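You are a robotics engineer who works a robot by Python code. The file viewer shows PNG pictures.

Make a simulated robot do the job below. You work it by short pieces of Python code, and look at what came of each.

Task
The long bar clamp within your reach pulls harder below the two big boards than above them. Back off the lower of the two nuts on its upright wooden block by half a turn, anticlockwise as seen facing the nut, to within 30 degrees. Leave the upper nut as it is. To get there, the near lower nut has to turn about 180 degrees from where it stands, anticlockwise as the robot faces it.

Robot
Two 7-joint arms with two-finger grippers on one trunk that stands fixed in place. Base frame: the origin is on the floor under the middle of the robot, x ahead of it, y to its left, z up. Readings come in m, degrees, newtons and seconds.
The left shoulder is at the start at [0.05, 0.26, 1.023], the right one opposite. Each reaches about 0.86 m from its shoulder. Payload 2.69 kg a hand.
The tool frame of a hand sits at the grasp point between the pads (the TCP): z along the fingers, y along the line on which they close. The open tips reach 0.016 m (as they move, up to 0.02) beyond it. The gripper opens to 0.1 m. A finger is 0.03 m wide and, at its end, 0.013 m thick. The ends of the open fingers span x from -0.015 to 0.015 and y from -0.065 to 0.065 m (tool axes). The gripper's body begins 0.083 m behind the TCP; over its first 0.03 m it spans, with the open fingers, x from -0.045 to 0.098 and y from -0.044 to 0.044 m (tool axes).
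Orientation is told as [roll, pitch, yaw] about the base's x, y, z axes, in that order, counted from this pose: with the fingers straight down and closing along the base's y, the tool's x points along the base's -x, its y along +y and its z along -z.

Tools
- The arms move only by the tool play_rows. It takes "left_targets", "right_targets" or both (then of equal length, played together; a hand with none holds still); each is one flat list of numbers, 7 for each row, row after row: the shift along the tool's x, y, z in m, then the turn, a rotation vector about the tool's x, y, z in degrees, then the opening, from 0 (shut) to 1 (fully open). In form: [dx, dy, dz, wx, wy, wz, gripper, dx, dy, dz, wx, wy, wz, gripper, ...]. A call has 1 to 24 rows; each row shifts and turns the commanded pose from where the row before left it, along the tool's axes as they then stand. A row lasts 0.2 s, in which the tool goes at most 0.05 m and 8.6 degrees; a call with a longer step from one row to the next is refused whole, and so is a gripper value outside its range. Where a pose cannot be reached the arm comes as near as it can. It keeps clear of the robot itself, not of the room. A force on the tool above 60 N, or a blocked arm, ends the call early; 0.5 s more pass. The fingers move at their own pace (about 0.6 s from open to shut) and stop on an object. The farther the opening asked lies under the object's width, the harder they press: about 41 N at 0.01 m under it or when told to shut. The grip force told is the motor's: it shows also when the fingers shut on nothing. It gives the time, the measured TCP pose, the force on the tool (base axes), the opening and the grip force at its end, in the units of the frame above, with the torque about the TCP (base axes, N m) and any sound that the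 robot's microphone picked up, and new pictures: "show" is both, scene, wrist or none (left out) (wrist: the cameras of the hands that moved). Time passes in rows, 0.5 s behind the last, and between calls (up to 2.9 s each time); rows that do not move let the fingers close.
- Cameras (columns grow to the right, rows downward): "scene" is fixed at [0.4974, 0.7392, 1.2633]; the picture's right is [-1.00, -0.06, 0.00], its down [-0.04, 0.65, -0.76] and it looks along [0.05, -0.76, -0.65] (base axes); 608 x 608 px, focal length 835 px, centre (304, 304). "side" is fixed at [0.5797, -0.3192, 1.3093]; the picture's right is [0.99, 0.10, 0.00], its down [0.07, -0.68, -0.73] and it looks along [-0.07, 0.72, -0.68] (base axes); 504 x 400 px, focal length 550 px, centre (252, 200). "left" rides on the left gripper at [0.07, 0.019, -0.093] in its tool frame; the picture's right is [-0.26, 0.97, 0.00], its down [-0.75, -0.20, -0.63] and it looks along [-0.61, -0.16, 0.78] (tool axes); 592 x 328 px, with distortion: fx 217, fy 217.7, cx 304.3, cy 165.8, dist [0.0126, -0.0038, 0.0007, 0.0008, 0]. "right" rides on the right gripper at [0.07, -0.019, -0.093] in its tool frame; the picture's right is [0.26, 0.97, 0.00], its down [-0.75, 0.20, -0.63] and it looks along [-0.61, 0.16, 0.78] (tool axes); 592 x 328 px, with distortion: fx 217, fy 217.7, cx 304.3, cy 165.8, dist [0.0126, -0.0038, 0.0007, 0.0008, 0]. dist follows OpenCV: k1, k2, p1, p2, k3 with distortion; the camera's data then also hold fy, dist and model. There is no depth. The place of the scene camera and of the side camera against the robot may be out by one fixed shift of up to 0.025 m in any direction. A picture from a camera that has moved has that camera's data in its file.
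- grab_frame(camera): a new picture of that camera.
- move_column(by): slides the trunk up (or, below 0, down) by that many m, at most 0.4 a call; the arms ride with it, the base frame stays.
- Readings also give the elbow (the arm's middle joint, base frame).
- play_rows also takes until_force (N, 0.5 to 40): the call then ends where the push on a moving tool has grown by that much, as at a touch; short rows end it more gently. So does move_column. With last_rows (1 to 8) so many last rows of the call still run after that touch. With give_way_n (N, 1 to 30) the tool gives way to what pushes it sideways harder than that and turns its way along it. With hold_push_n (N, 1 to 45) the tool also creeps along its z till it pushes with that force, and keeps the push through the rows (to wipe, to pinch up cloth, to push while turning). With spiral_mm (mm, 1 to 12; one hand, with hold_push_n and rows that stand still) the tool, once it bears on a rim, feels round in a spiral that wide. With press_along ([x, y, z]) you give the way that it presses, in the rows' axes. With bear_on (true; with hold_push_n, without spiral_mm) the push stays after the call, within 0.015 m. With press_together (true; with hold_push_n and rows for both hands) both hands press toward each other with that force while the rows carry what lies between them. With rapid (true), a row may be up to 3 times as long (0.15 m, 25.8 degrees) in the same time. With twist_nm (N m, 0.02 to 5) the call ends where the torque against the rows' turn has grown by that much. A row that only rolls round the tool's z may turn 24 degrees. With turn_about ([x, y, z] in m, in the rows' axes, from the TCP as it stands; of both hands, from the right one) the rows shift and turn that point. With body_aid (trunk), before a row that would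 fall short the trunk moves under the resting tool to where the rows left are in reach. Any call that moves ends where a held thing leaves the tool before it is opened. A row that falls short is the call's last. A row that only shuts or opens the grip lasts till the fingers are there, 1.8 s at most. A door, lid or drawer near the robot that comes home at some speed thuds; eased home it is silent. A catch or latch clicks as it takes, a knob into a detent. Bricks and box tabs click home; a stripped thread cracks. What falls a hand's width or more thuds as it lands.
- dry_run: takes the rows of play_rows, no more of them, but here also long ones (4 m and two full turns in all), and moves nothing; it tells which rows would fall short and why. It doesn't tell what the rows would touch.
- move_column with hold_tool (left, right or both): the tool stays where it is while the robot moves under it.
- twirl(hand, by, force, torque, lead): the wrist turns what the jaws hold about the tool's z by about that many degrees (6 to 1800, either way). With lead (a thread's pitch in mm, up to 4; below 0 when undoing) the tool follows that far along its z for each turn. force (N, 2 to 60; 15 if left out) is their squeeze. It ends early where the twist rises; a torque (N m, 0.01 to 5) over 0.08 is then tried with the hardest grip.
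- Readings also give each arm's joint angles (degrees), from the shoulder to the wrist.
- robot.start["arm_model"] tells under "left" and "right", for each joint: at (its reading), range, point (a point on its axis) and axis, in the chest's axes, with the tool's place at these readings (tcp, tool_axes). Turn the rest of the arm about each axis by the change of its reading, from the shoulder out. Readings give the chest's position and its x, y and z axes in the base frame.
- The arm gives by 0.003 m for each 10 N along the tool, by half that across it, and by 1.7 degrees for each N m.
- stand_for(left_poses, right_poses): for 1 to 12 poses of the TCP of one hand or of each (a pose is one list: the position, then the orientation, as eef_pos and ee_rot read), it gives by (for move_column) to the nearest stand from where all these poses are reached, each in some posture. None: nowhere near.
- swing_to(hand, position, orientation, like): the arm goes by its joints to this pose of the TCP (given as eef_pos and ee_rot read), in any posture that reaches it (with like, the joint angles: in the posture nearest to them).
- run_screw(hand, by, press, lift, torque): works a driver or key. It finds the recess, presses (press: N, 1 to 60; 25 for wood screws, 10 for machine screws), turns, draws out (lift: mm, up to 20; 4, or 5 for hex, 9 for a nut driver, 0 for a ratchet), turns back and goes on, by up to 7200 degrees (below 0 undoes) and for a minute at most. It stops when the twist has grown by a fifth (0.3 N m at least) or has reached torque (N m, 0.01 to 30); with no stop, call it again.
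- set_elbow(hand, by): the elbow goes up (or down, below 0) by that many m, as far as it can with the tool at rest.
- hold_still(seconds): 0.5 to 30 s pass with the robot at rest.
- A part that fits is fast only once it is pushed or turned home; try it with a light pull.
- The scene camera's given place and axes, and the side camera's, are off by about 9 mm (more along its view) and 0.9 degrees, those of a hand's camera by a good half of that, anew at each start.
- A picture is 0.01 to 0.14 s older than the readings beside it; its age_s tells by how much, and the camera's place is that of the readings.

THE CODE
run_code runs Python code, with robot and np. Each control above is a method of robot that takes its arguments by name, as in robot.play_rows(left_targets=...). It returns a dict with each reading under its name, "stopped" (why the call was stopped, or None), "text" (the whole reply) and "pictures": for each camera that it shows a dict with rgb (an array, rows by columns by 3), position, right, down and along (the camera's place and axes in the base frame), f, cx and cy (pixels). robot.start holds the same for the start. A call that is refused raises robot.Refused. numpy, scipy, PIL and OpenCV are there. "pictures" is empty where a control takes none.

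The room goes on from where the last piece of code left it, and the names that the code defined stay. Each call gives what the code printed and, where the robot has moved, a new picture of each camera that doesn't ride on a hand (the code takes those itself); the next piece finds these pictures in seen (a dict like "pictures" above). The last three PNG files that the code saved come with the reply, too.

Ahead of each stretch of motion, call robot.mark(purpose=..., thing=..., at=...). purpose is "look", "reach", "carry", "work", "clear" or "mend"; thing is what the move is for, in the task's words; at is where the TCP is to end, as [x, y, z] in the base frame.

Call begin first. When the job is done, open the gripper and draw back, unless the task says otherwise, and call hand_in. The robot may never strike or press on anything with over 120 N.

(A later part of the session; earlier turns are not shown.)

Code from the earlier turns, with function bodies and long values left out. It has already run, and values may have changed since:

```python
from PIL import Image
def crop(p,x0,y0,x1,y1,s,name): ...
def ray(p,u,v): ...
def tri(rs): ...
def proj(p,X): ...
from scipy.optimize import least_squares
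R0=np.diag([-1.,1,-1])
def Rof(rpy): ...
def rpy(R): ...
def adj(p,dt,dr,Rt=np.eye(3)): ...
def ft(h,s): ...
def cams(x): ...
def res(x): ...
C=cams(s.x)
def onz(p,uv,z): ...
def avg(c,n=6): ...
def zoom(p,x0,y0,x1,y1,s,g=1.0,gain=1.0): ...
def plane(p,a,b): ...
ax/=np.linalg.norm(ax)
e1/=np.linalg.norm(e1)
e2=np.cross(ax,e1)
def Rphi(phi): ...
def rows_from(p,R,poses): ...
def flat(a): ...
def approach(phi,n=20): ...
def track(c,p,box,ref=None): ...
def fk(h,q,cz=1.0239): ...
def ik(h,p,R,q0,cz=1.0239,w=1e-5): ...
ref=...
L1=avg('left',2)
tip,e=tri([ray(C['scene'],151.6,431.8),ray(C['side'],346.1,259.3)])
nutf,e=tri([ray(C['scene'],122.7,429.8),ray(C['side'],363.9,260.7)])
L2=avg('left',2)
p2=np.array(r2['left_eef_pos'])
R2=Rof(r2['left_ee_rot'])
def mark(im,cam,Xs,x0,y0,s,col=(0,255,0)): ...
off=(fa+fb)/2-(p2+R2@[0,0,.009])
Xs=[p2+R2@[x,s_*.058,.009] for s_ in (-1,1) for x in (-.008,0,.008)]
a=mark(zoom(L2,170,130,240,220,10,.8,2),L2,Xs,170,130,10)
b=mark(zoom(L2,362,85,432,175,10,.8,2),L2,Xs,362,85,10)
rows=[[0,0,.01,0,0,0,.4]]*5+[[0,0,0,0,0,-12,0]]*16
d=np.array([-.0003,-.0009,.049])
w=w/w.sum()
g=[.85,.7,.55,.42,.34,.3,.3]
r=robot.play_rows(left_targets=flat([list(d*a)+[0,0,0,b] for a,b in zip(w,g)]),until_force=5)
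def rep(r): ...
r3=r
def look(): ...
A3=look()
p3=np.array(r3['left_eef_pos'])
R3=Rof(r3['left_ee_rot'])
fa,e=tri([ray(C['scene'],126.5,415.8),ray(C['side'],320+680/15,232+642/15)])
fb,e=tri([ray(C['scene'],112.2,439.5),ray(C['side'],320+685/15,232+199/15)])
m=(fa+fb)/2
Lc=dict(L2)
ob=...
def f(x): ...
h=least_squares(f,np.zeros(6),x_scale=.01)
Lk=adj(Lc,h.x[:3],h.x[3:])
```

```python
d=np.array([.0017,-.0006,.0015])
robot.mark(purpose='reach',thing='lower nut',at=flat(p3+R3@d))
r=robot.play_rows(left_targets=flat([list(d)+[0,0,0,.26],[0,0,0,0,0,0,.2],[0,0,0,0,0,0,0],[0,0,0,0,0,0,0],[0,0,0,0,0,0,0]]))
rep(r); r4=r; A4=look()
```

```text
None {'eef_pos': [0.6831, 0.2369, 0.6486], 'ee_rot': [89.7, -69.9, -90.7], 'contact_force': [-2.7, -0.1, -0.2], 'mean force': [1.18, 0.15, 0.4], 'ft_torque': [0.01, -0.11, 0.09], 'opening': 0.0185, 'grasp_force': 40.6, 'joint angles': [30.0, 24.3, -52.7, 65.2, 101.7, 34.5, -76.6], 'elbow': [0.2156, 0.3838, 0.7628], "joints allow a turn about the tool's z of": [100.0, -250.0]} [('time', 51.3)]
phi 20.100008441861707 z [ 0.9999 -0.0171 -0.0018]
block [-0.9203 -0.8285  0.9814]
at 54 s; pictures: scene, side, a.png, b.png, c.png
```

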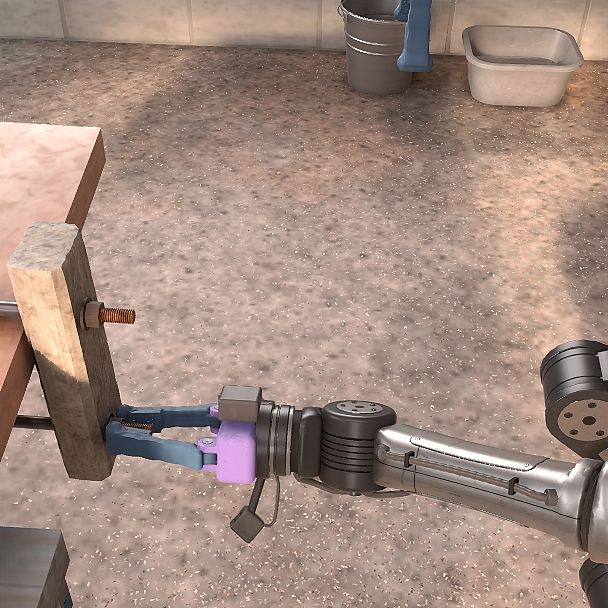

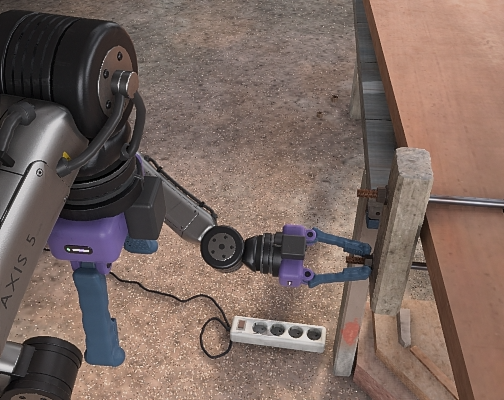

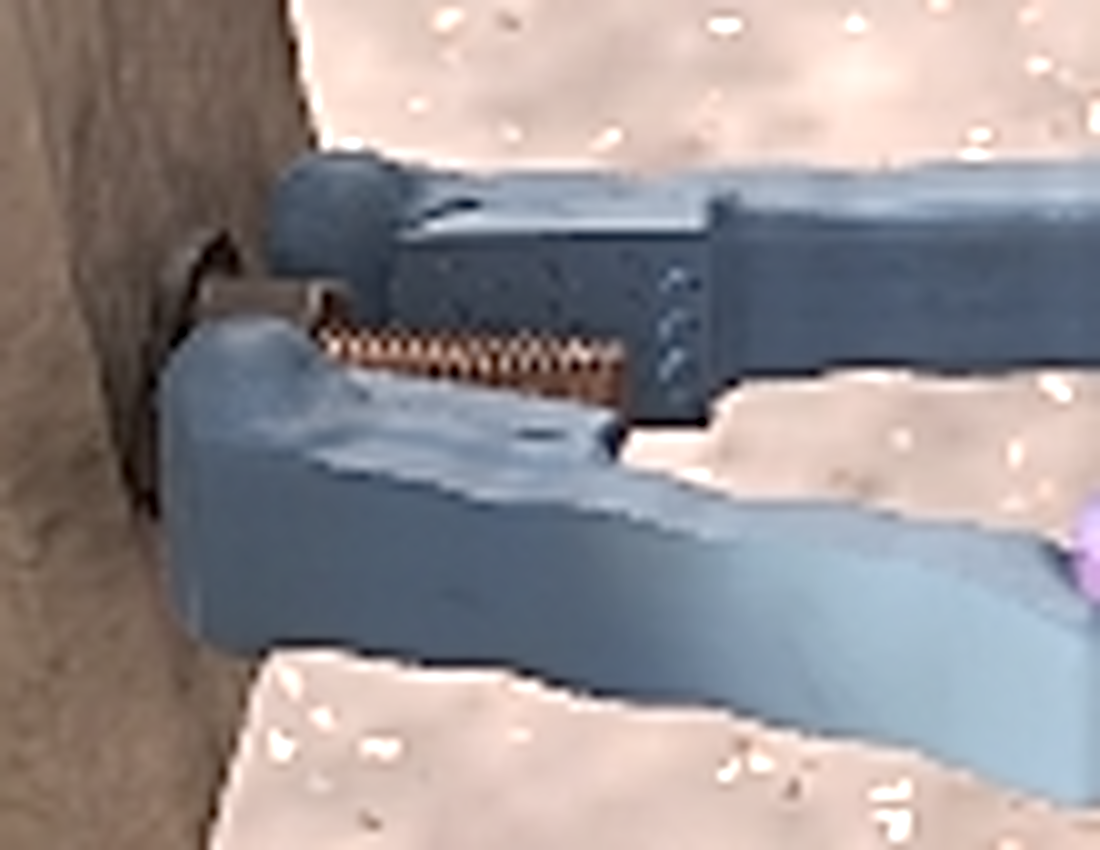

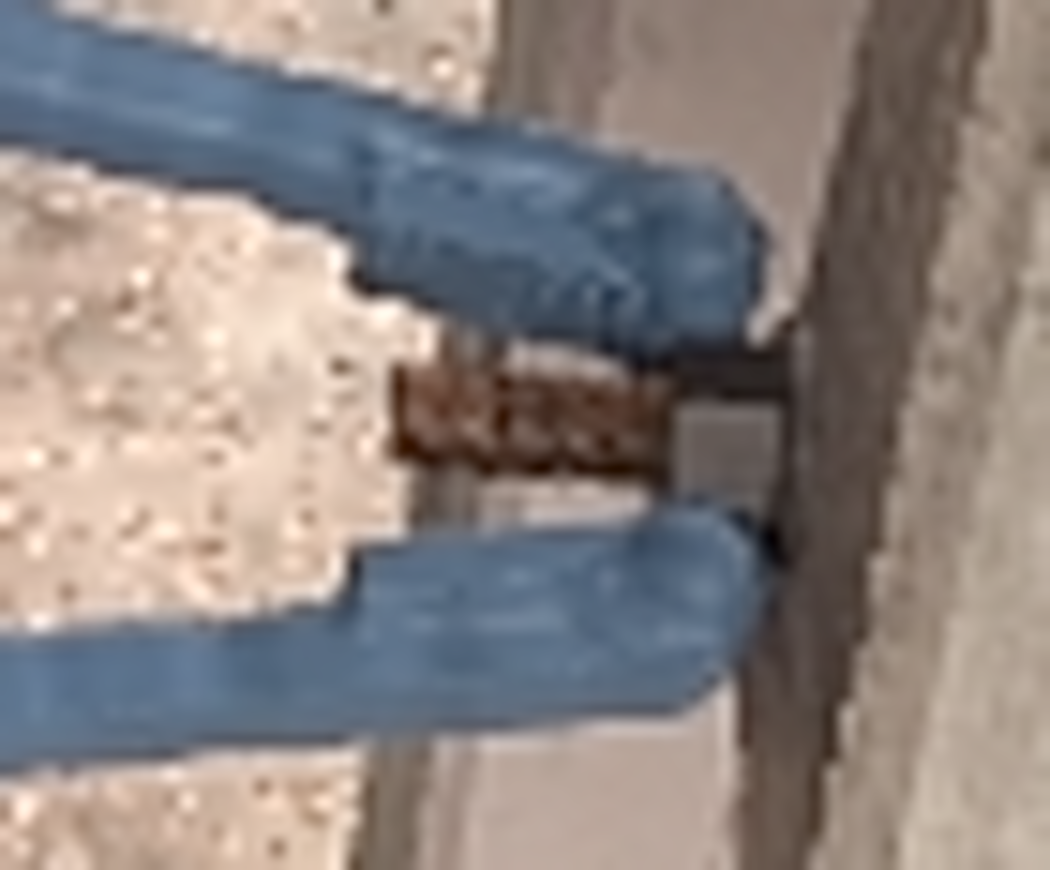

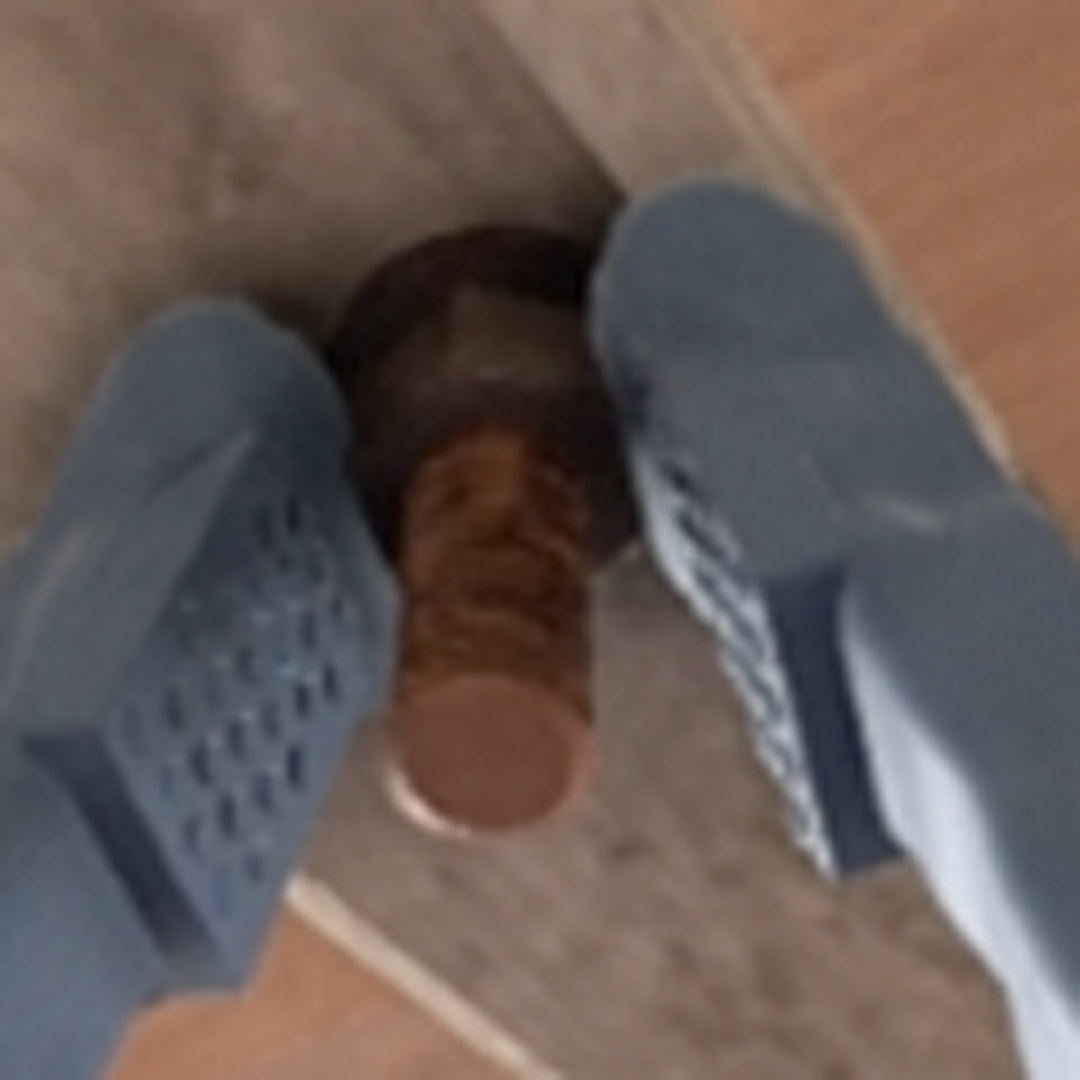

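```python
robot.mark(purpose='work',thing='lower nut',at=flat(np.array(r4['left_eef_pos'])-ax*.0009))
def turn(steps): return flat([[0,0,-.00175*a/360,0,0,-a,0] for a in steps])
r=robot.play_rows(left_targets=turn([3,6,8,8,8,7]),twist_nm=1.5)
rep(r); r5=r; A5=look()
```

```text
None {'eef_pos': [0.6826, 0.2367, 0.6489], 'ee_rot': [-90.8, -70.1, 89.6], 'contact_force': [-15.3, 0.5, 0.0], 'ft_torque': [0.08, 0.39, -0.02], 'opening': 0.0193, 'grasp_force': 40.8, 'joint angles': [28.6, 23.4, -49.8, 65.0, 98.6, 32.9, -36.1], 'elbow': [0.2108, 0.3778, 0.759], "joints allow a turn about the tool's z of": [140.0, -200.0]} [('time', 55.5)]
phi -19.89820515679227 z [ 0.9998 -0.0201  0.0048]
block [-0.944  -0.3701  0.9796]
at 58 s; pictures: scene, side, a.png, b.png, c.png
```

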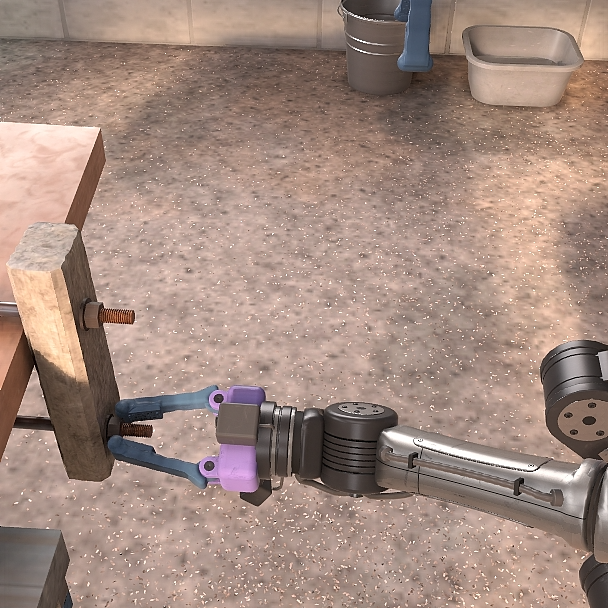

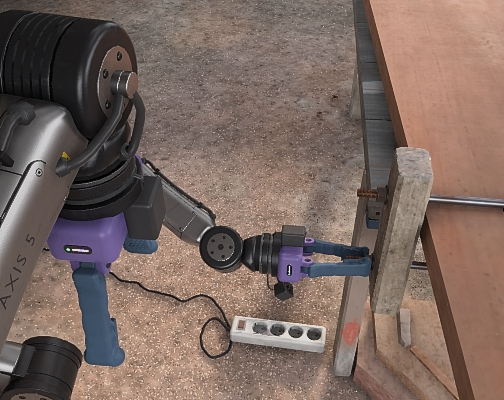

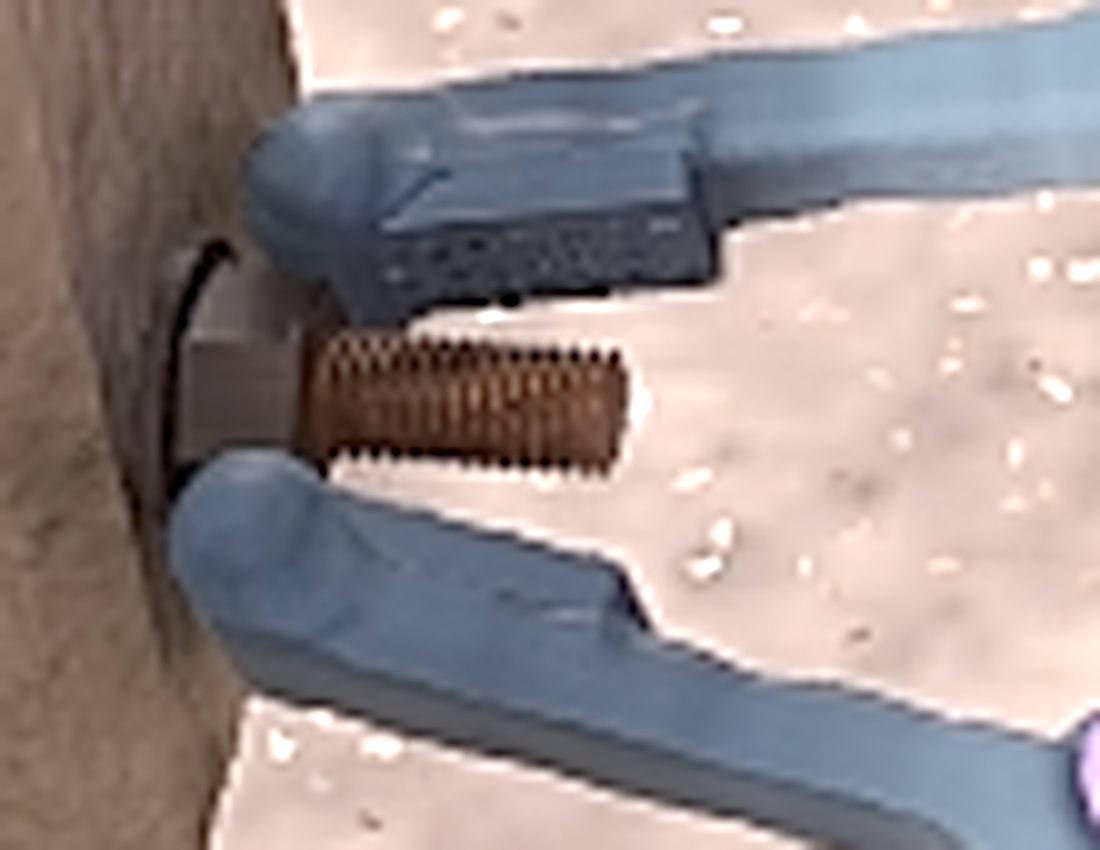

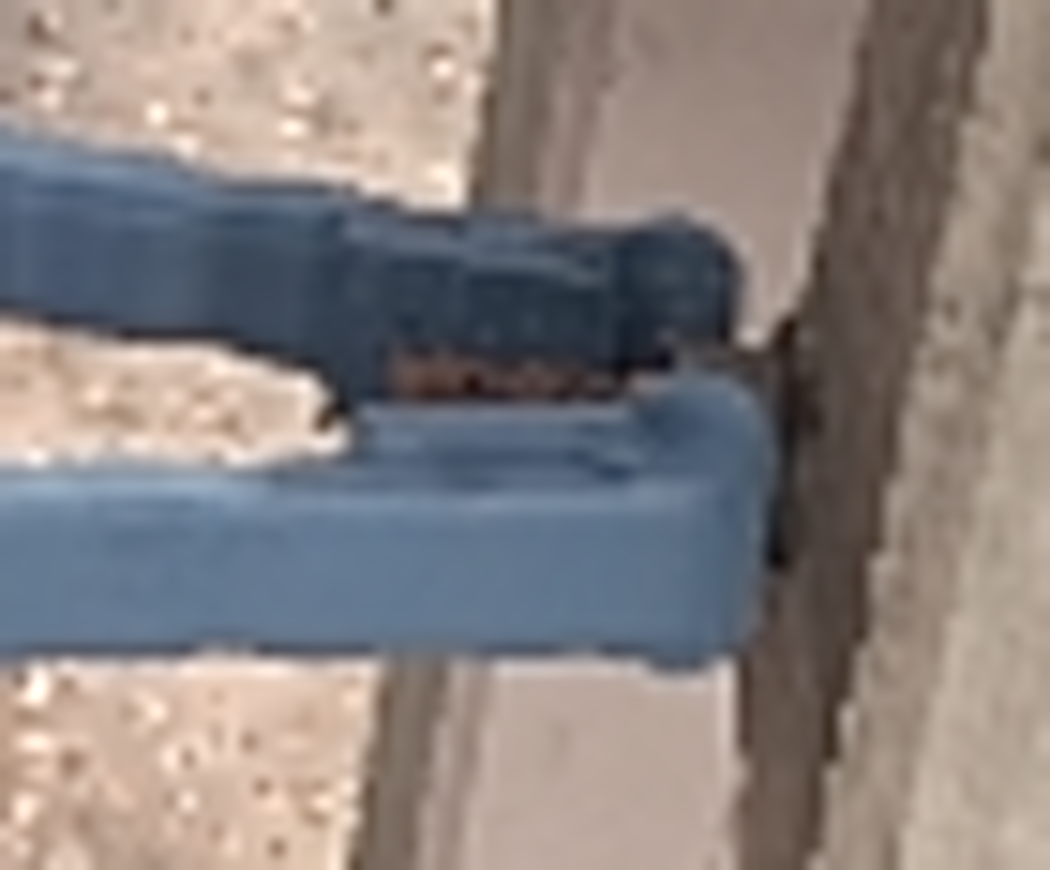

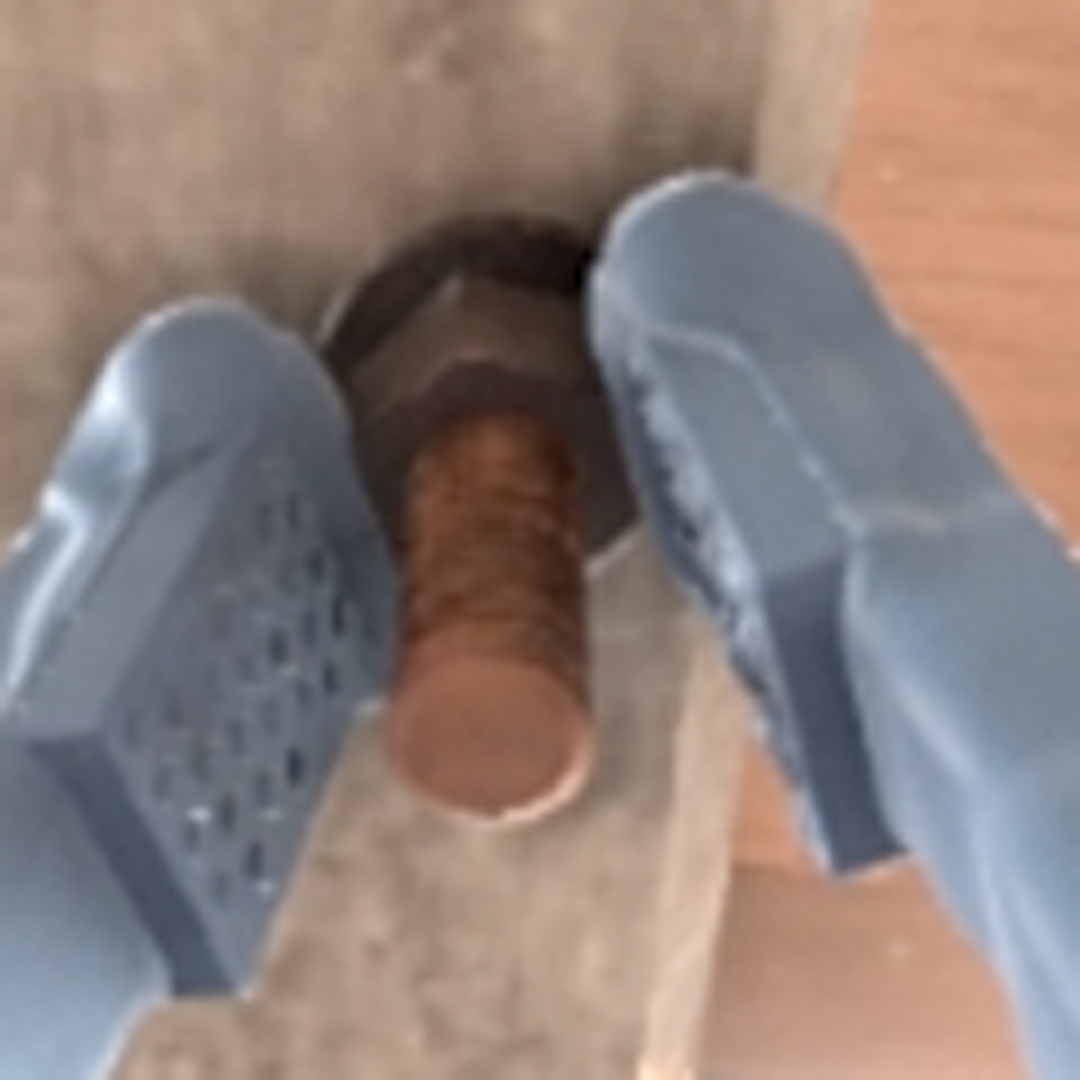

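```python
r=robot.hold_still(seconds=0.5); rep(r)
F=np.array(r.get('left_mean force',r['left_contact_force']))
if np.linalg.norm(F)<10:
    r=robot.play_rows(left_targets=turn([5,9,10,10,10,10,10,6]),twist_nm=1.5)
    rep(r); r6=r; A6=look()
```

```text
None {'eef_pos': [0.6814, 0.2368, 0.6482], 'ee_rot': [-90.5, -70.0, 89.3], 'contact_force': [-2.3, -0.8, 1.7], 'mean force': [-6.97, -1.35, 2.3], 'ft_torque': [-0.03, -0.06, 0.06], 'opening': 0.0185, 'grasp_force': 40.7, 'joint angles': [28.4, 23.5, -49.7, 65.3, 98.8, 33.0, -36.4], 'elbow': [0.2062, 0.3742, 0.7581]} [('time', 60.1)]
phi -19.999372652021535 z [ 0.9998 -0.0204  0.003 ]
None {'eef_pos': [0.6814, 0.2354, 0.6479], 'ee_rot': [-90.7, -0.1, 89.1], 'contact_force': [-4.4, 1.4, 3.2], 'ft_torque': [0.04, -0.19, 0.05], 'opening': 0.0185, 'grasp_force': 40.7, 'joint angles': [26.8, 22.0, -46.0, 65.2, 95.6, 31.5, 33.6], 'elbow': [0.2038, 0.3712, 0.7516], "joints allow a turn about the tool's z of": [210.0, -140.0]} [('time', 62.6)]
phi -89.89700153395104 z [ 0.9998 -0.0157  0.0122]
block [-1.8247 -0.3146  0.9767]
at 64 s; pictures: scene, side, a.png, b.png, c.png
```

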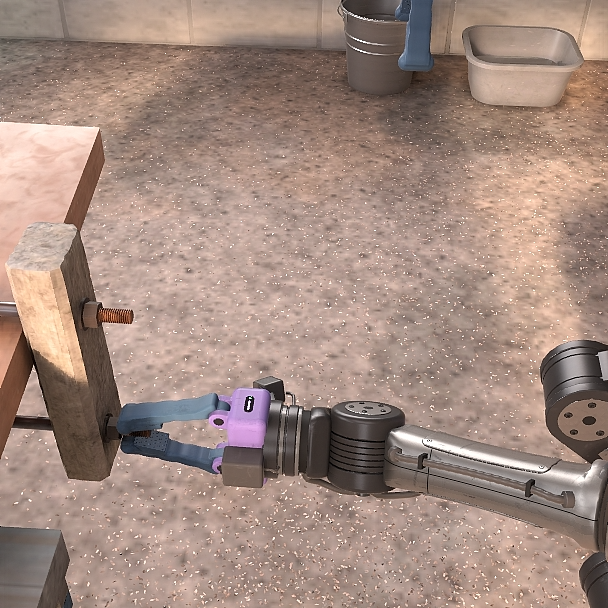

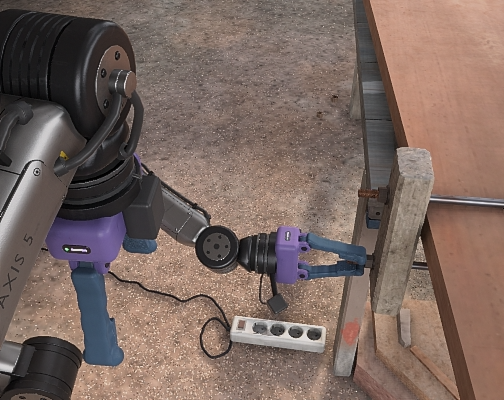

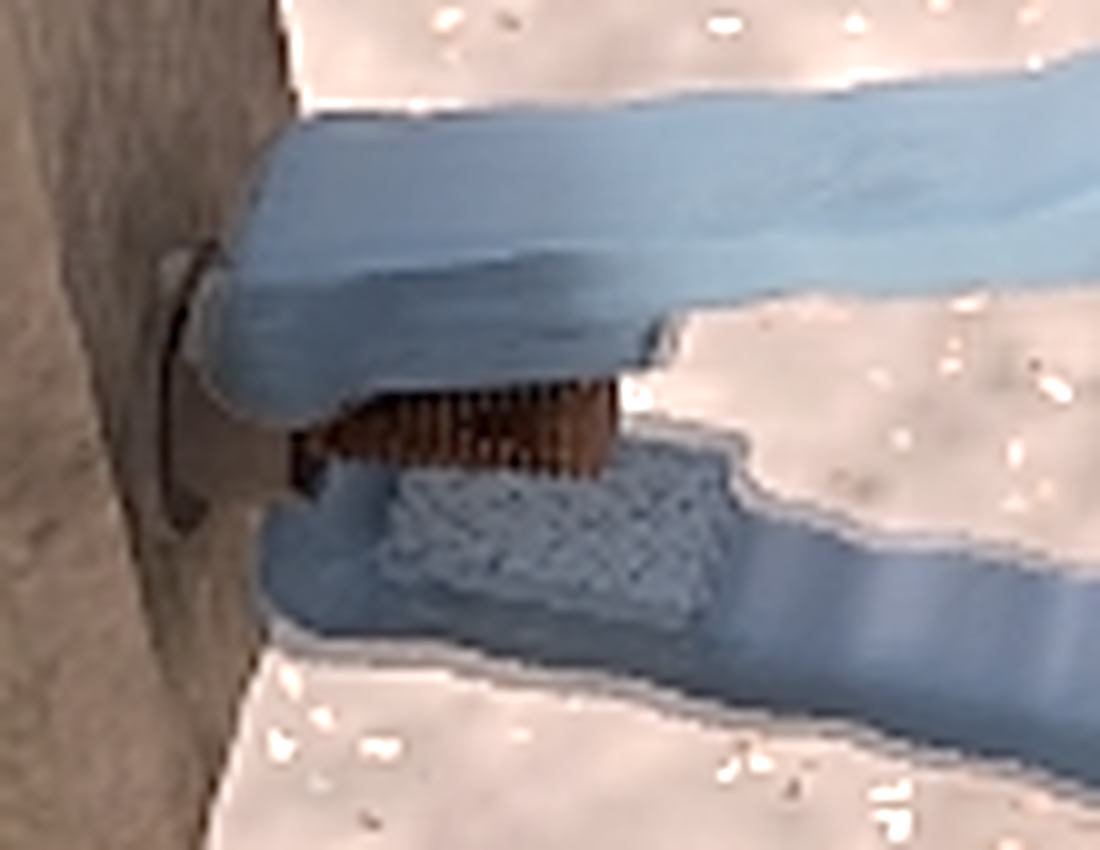

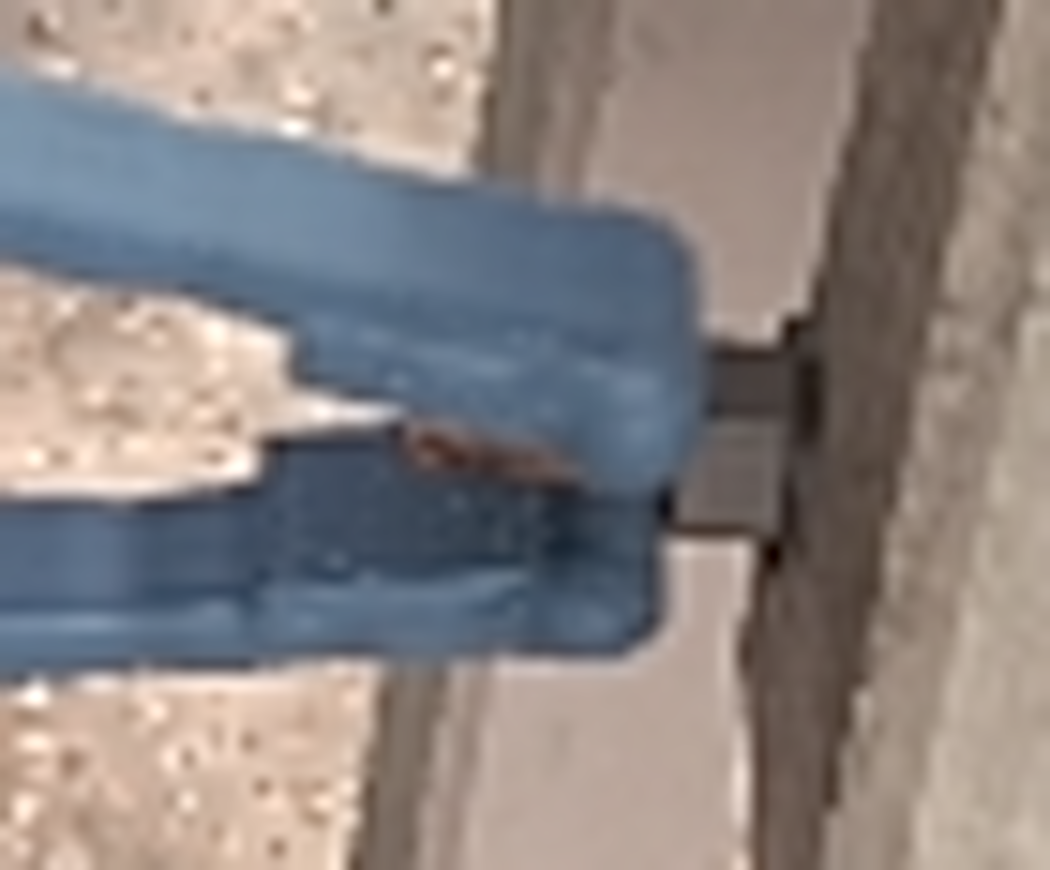

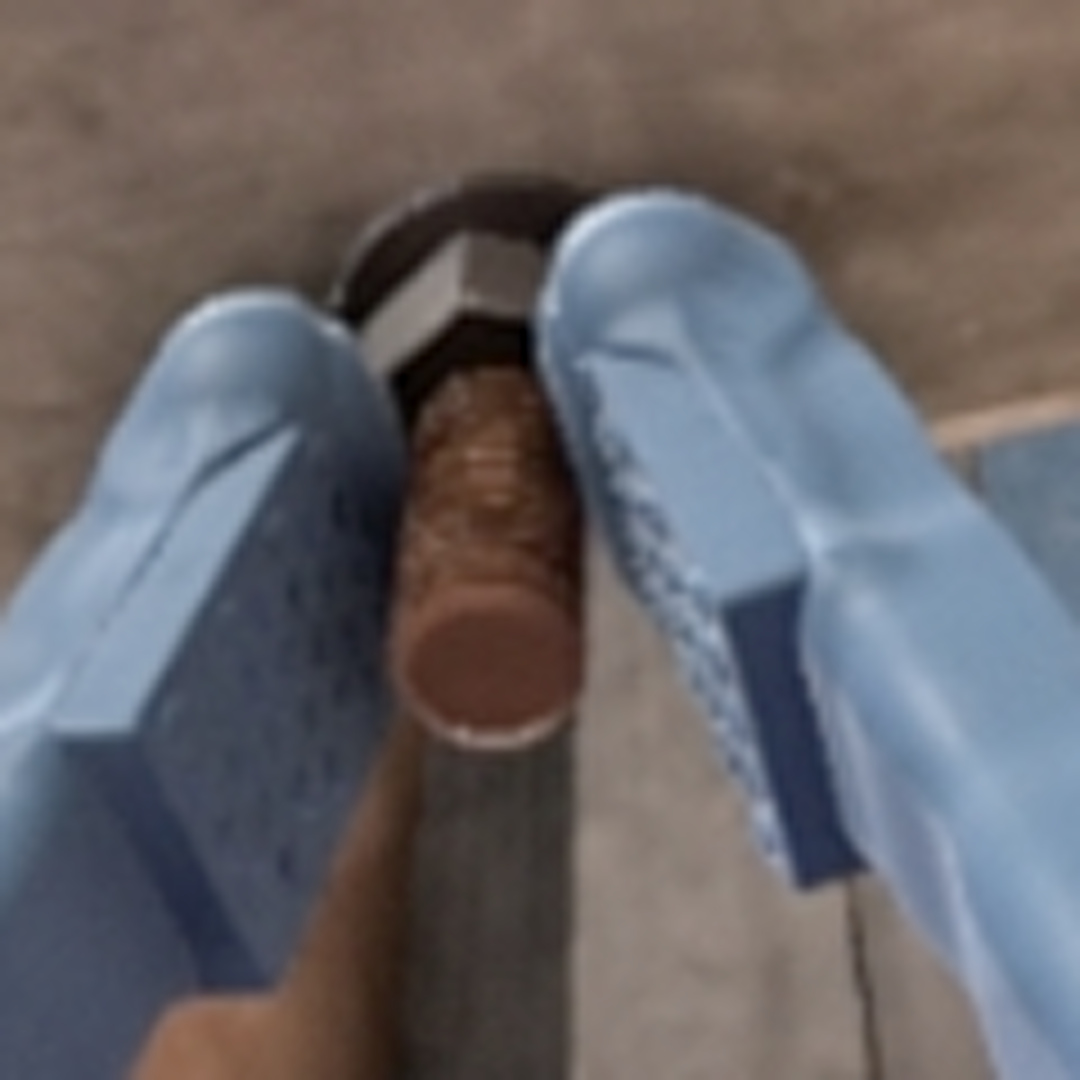

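```python
r=robot.hold_still(seconds=0.5); print(r['text']); r7=r; A7=look()
```

```text
time: 64.5
left_eef_pos: [0.675, 0.236, 0.6491]
left_ee_rot: [-90.4, -0.1, 89.1]
left_contact_force: [-18.2, -0.2, 6.5]
left_mean force: [-18.67, 0.38, 7.29]
left_ft_torque: [0.06, -0.01, 0.0]
left_opening: 0.0121
left_grasp_force: 41.2
left_joint angles: [26.0, 22.4, -45.8, 66.5, 96.4, 31.5, 32.6]
left_elbow: [0.1967, 0.3733, 0.7504]
right_eef_pos: [0.4407, -0.0459, 0.9191]
right_ee_rot: [0.0, -0.1, 0.0]
right_contact_force: [-0.5, 0.4, -0.5]
right_mean force: [-0.04, -0.07, -0.05]
right_ft_torque: [-0.02, 0.03, 0.01]
right_opening: 0.1003
right_grasp_force: 0.0
right_joint angles: [84.4, 16.0, -66.2, 97.7, 87.4, -112.7, 80.0]
right_elbow: [0.3711, -0.3338, 1.0007]
trunk travel left (down, up): [-0.081, 0.241]
chest position: [-0.0012, -0.0007, 1.0237]
chest axes: [[1.0, 0.0, 0.0019], [0.0, 1.0, 0.0003], [-0.0019, -0.0003, 1.0]]
block [-2.0214 -0.11    0.9759]
at 65 s; pictures: scene, side, a.png, b.png, c.png
```

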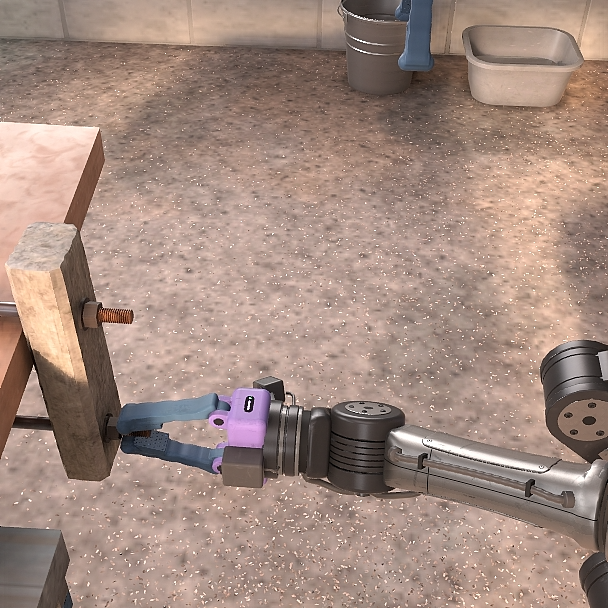

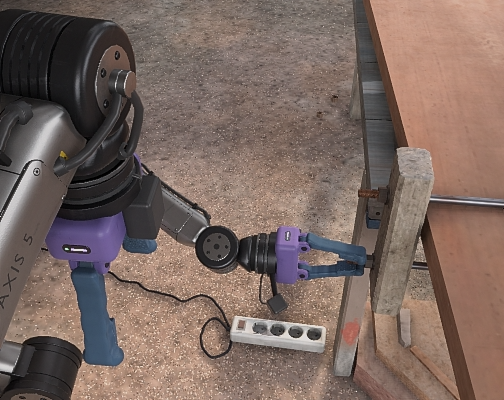

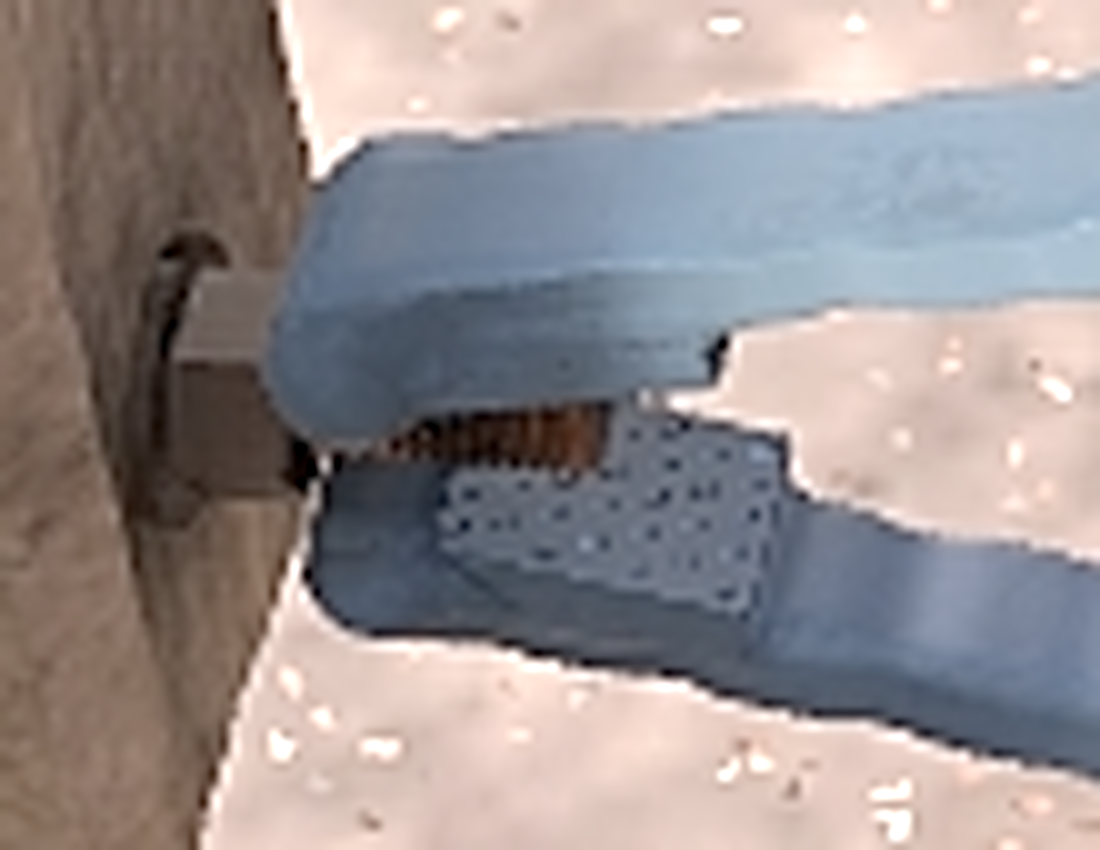

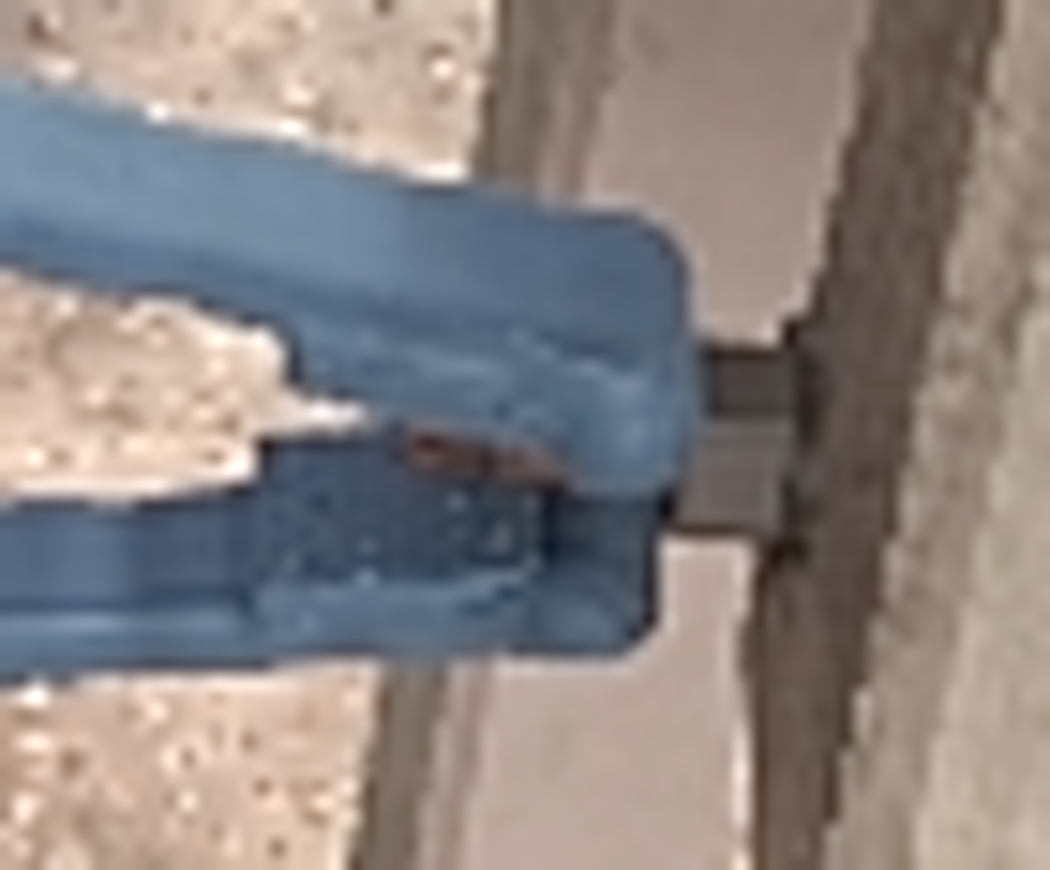

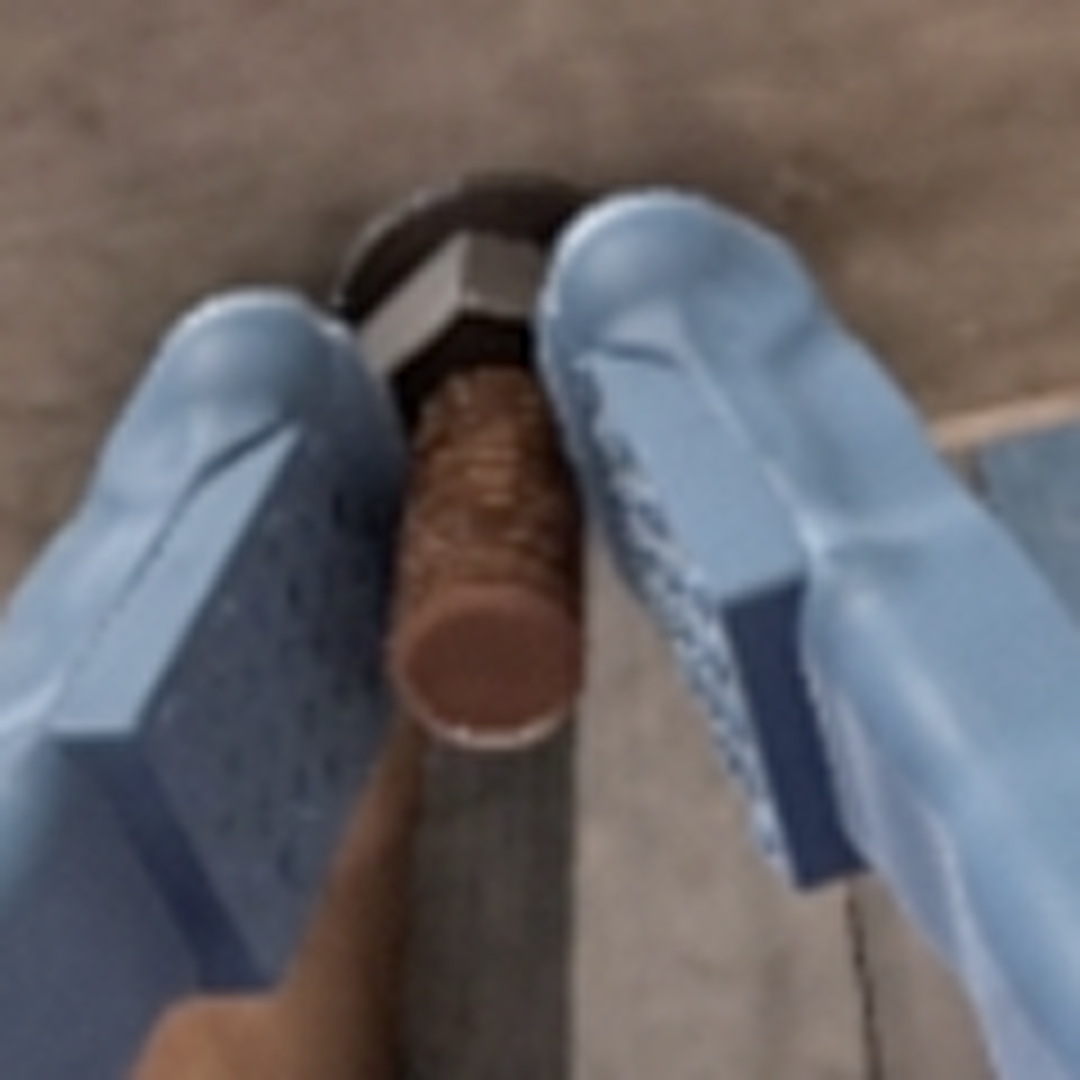

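```python
robot.mark(purpose='mend',thing='lower nut',at=[.6845,.236,.649])
r=robot.play_rows(left_targets=flat([[0,0,0,0,0,0,.27],[0,-.0003,.0015,0,0,0,.27],[0,-.0003,.0015,0,0,0,.27]]))
rep(r); r8=r; A8=look()
```

```text
None {'eef_pos': [0.6844, 0.2357, 0.648], 'ee_rot': [-90.4, -0.1, 89.1], 'contact_force': [0.2, 0.3, 0.0], 'ft_torque': [-0.01, 0.02, -0.02], 'opening': 0.0269, 'grasp_force': 0.1, 'joint angles': [27.4, 21.6, -45.9, 64.2, 95.2, 30.9, 34.1], 'elbow': [0.203, 0.3721, 0.7529], "joints allow a turn about the tool's z of": [210.0, -130.0]} [('time', 66.8)]
phi -89.8982868217873 z [ 0.9999 -0.0157  0.007 ]
block [-2.0399 -0.0688  0.9754]
at 67 s; pictures: scene, side, a.png, b.png, c.png
```

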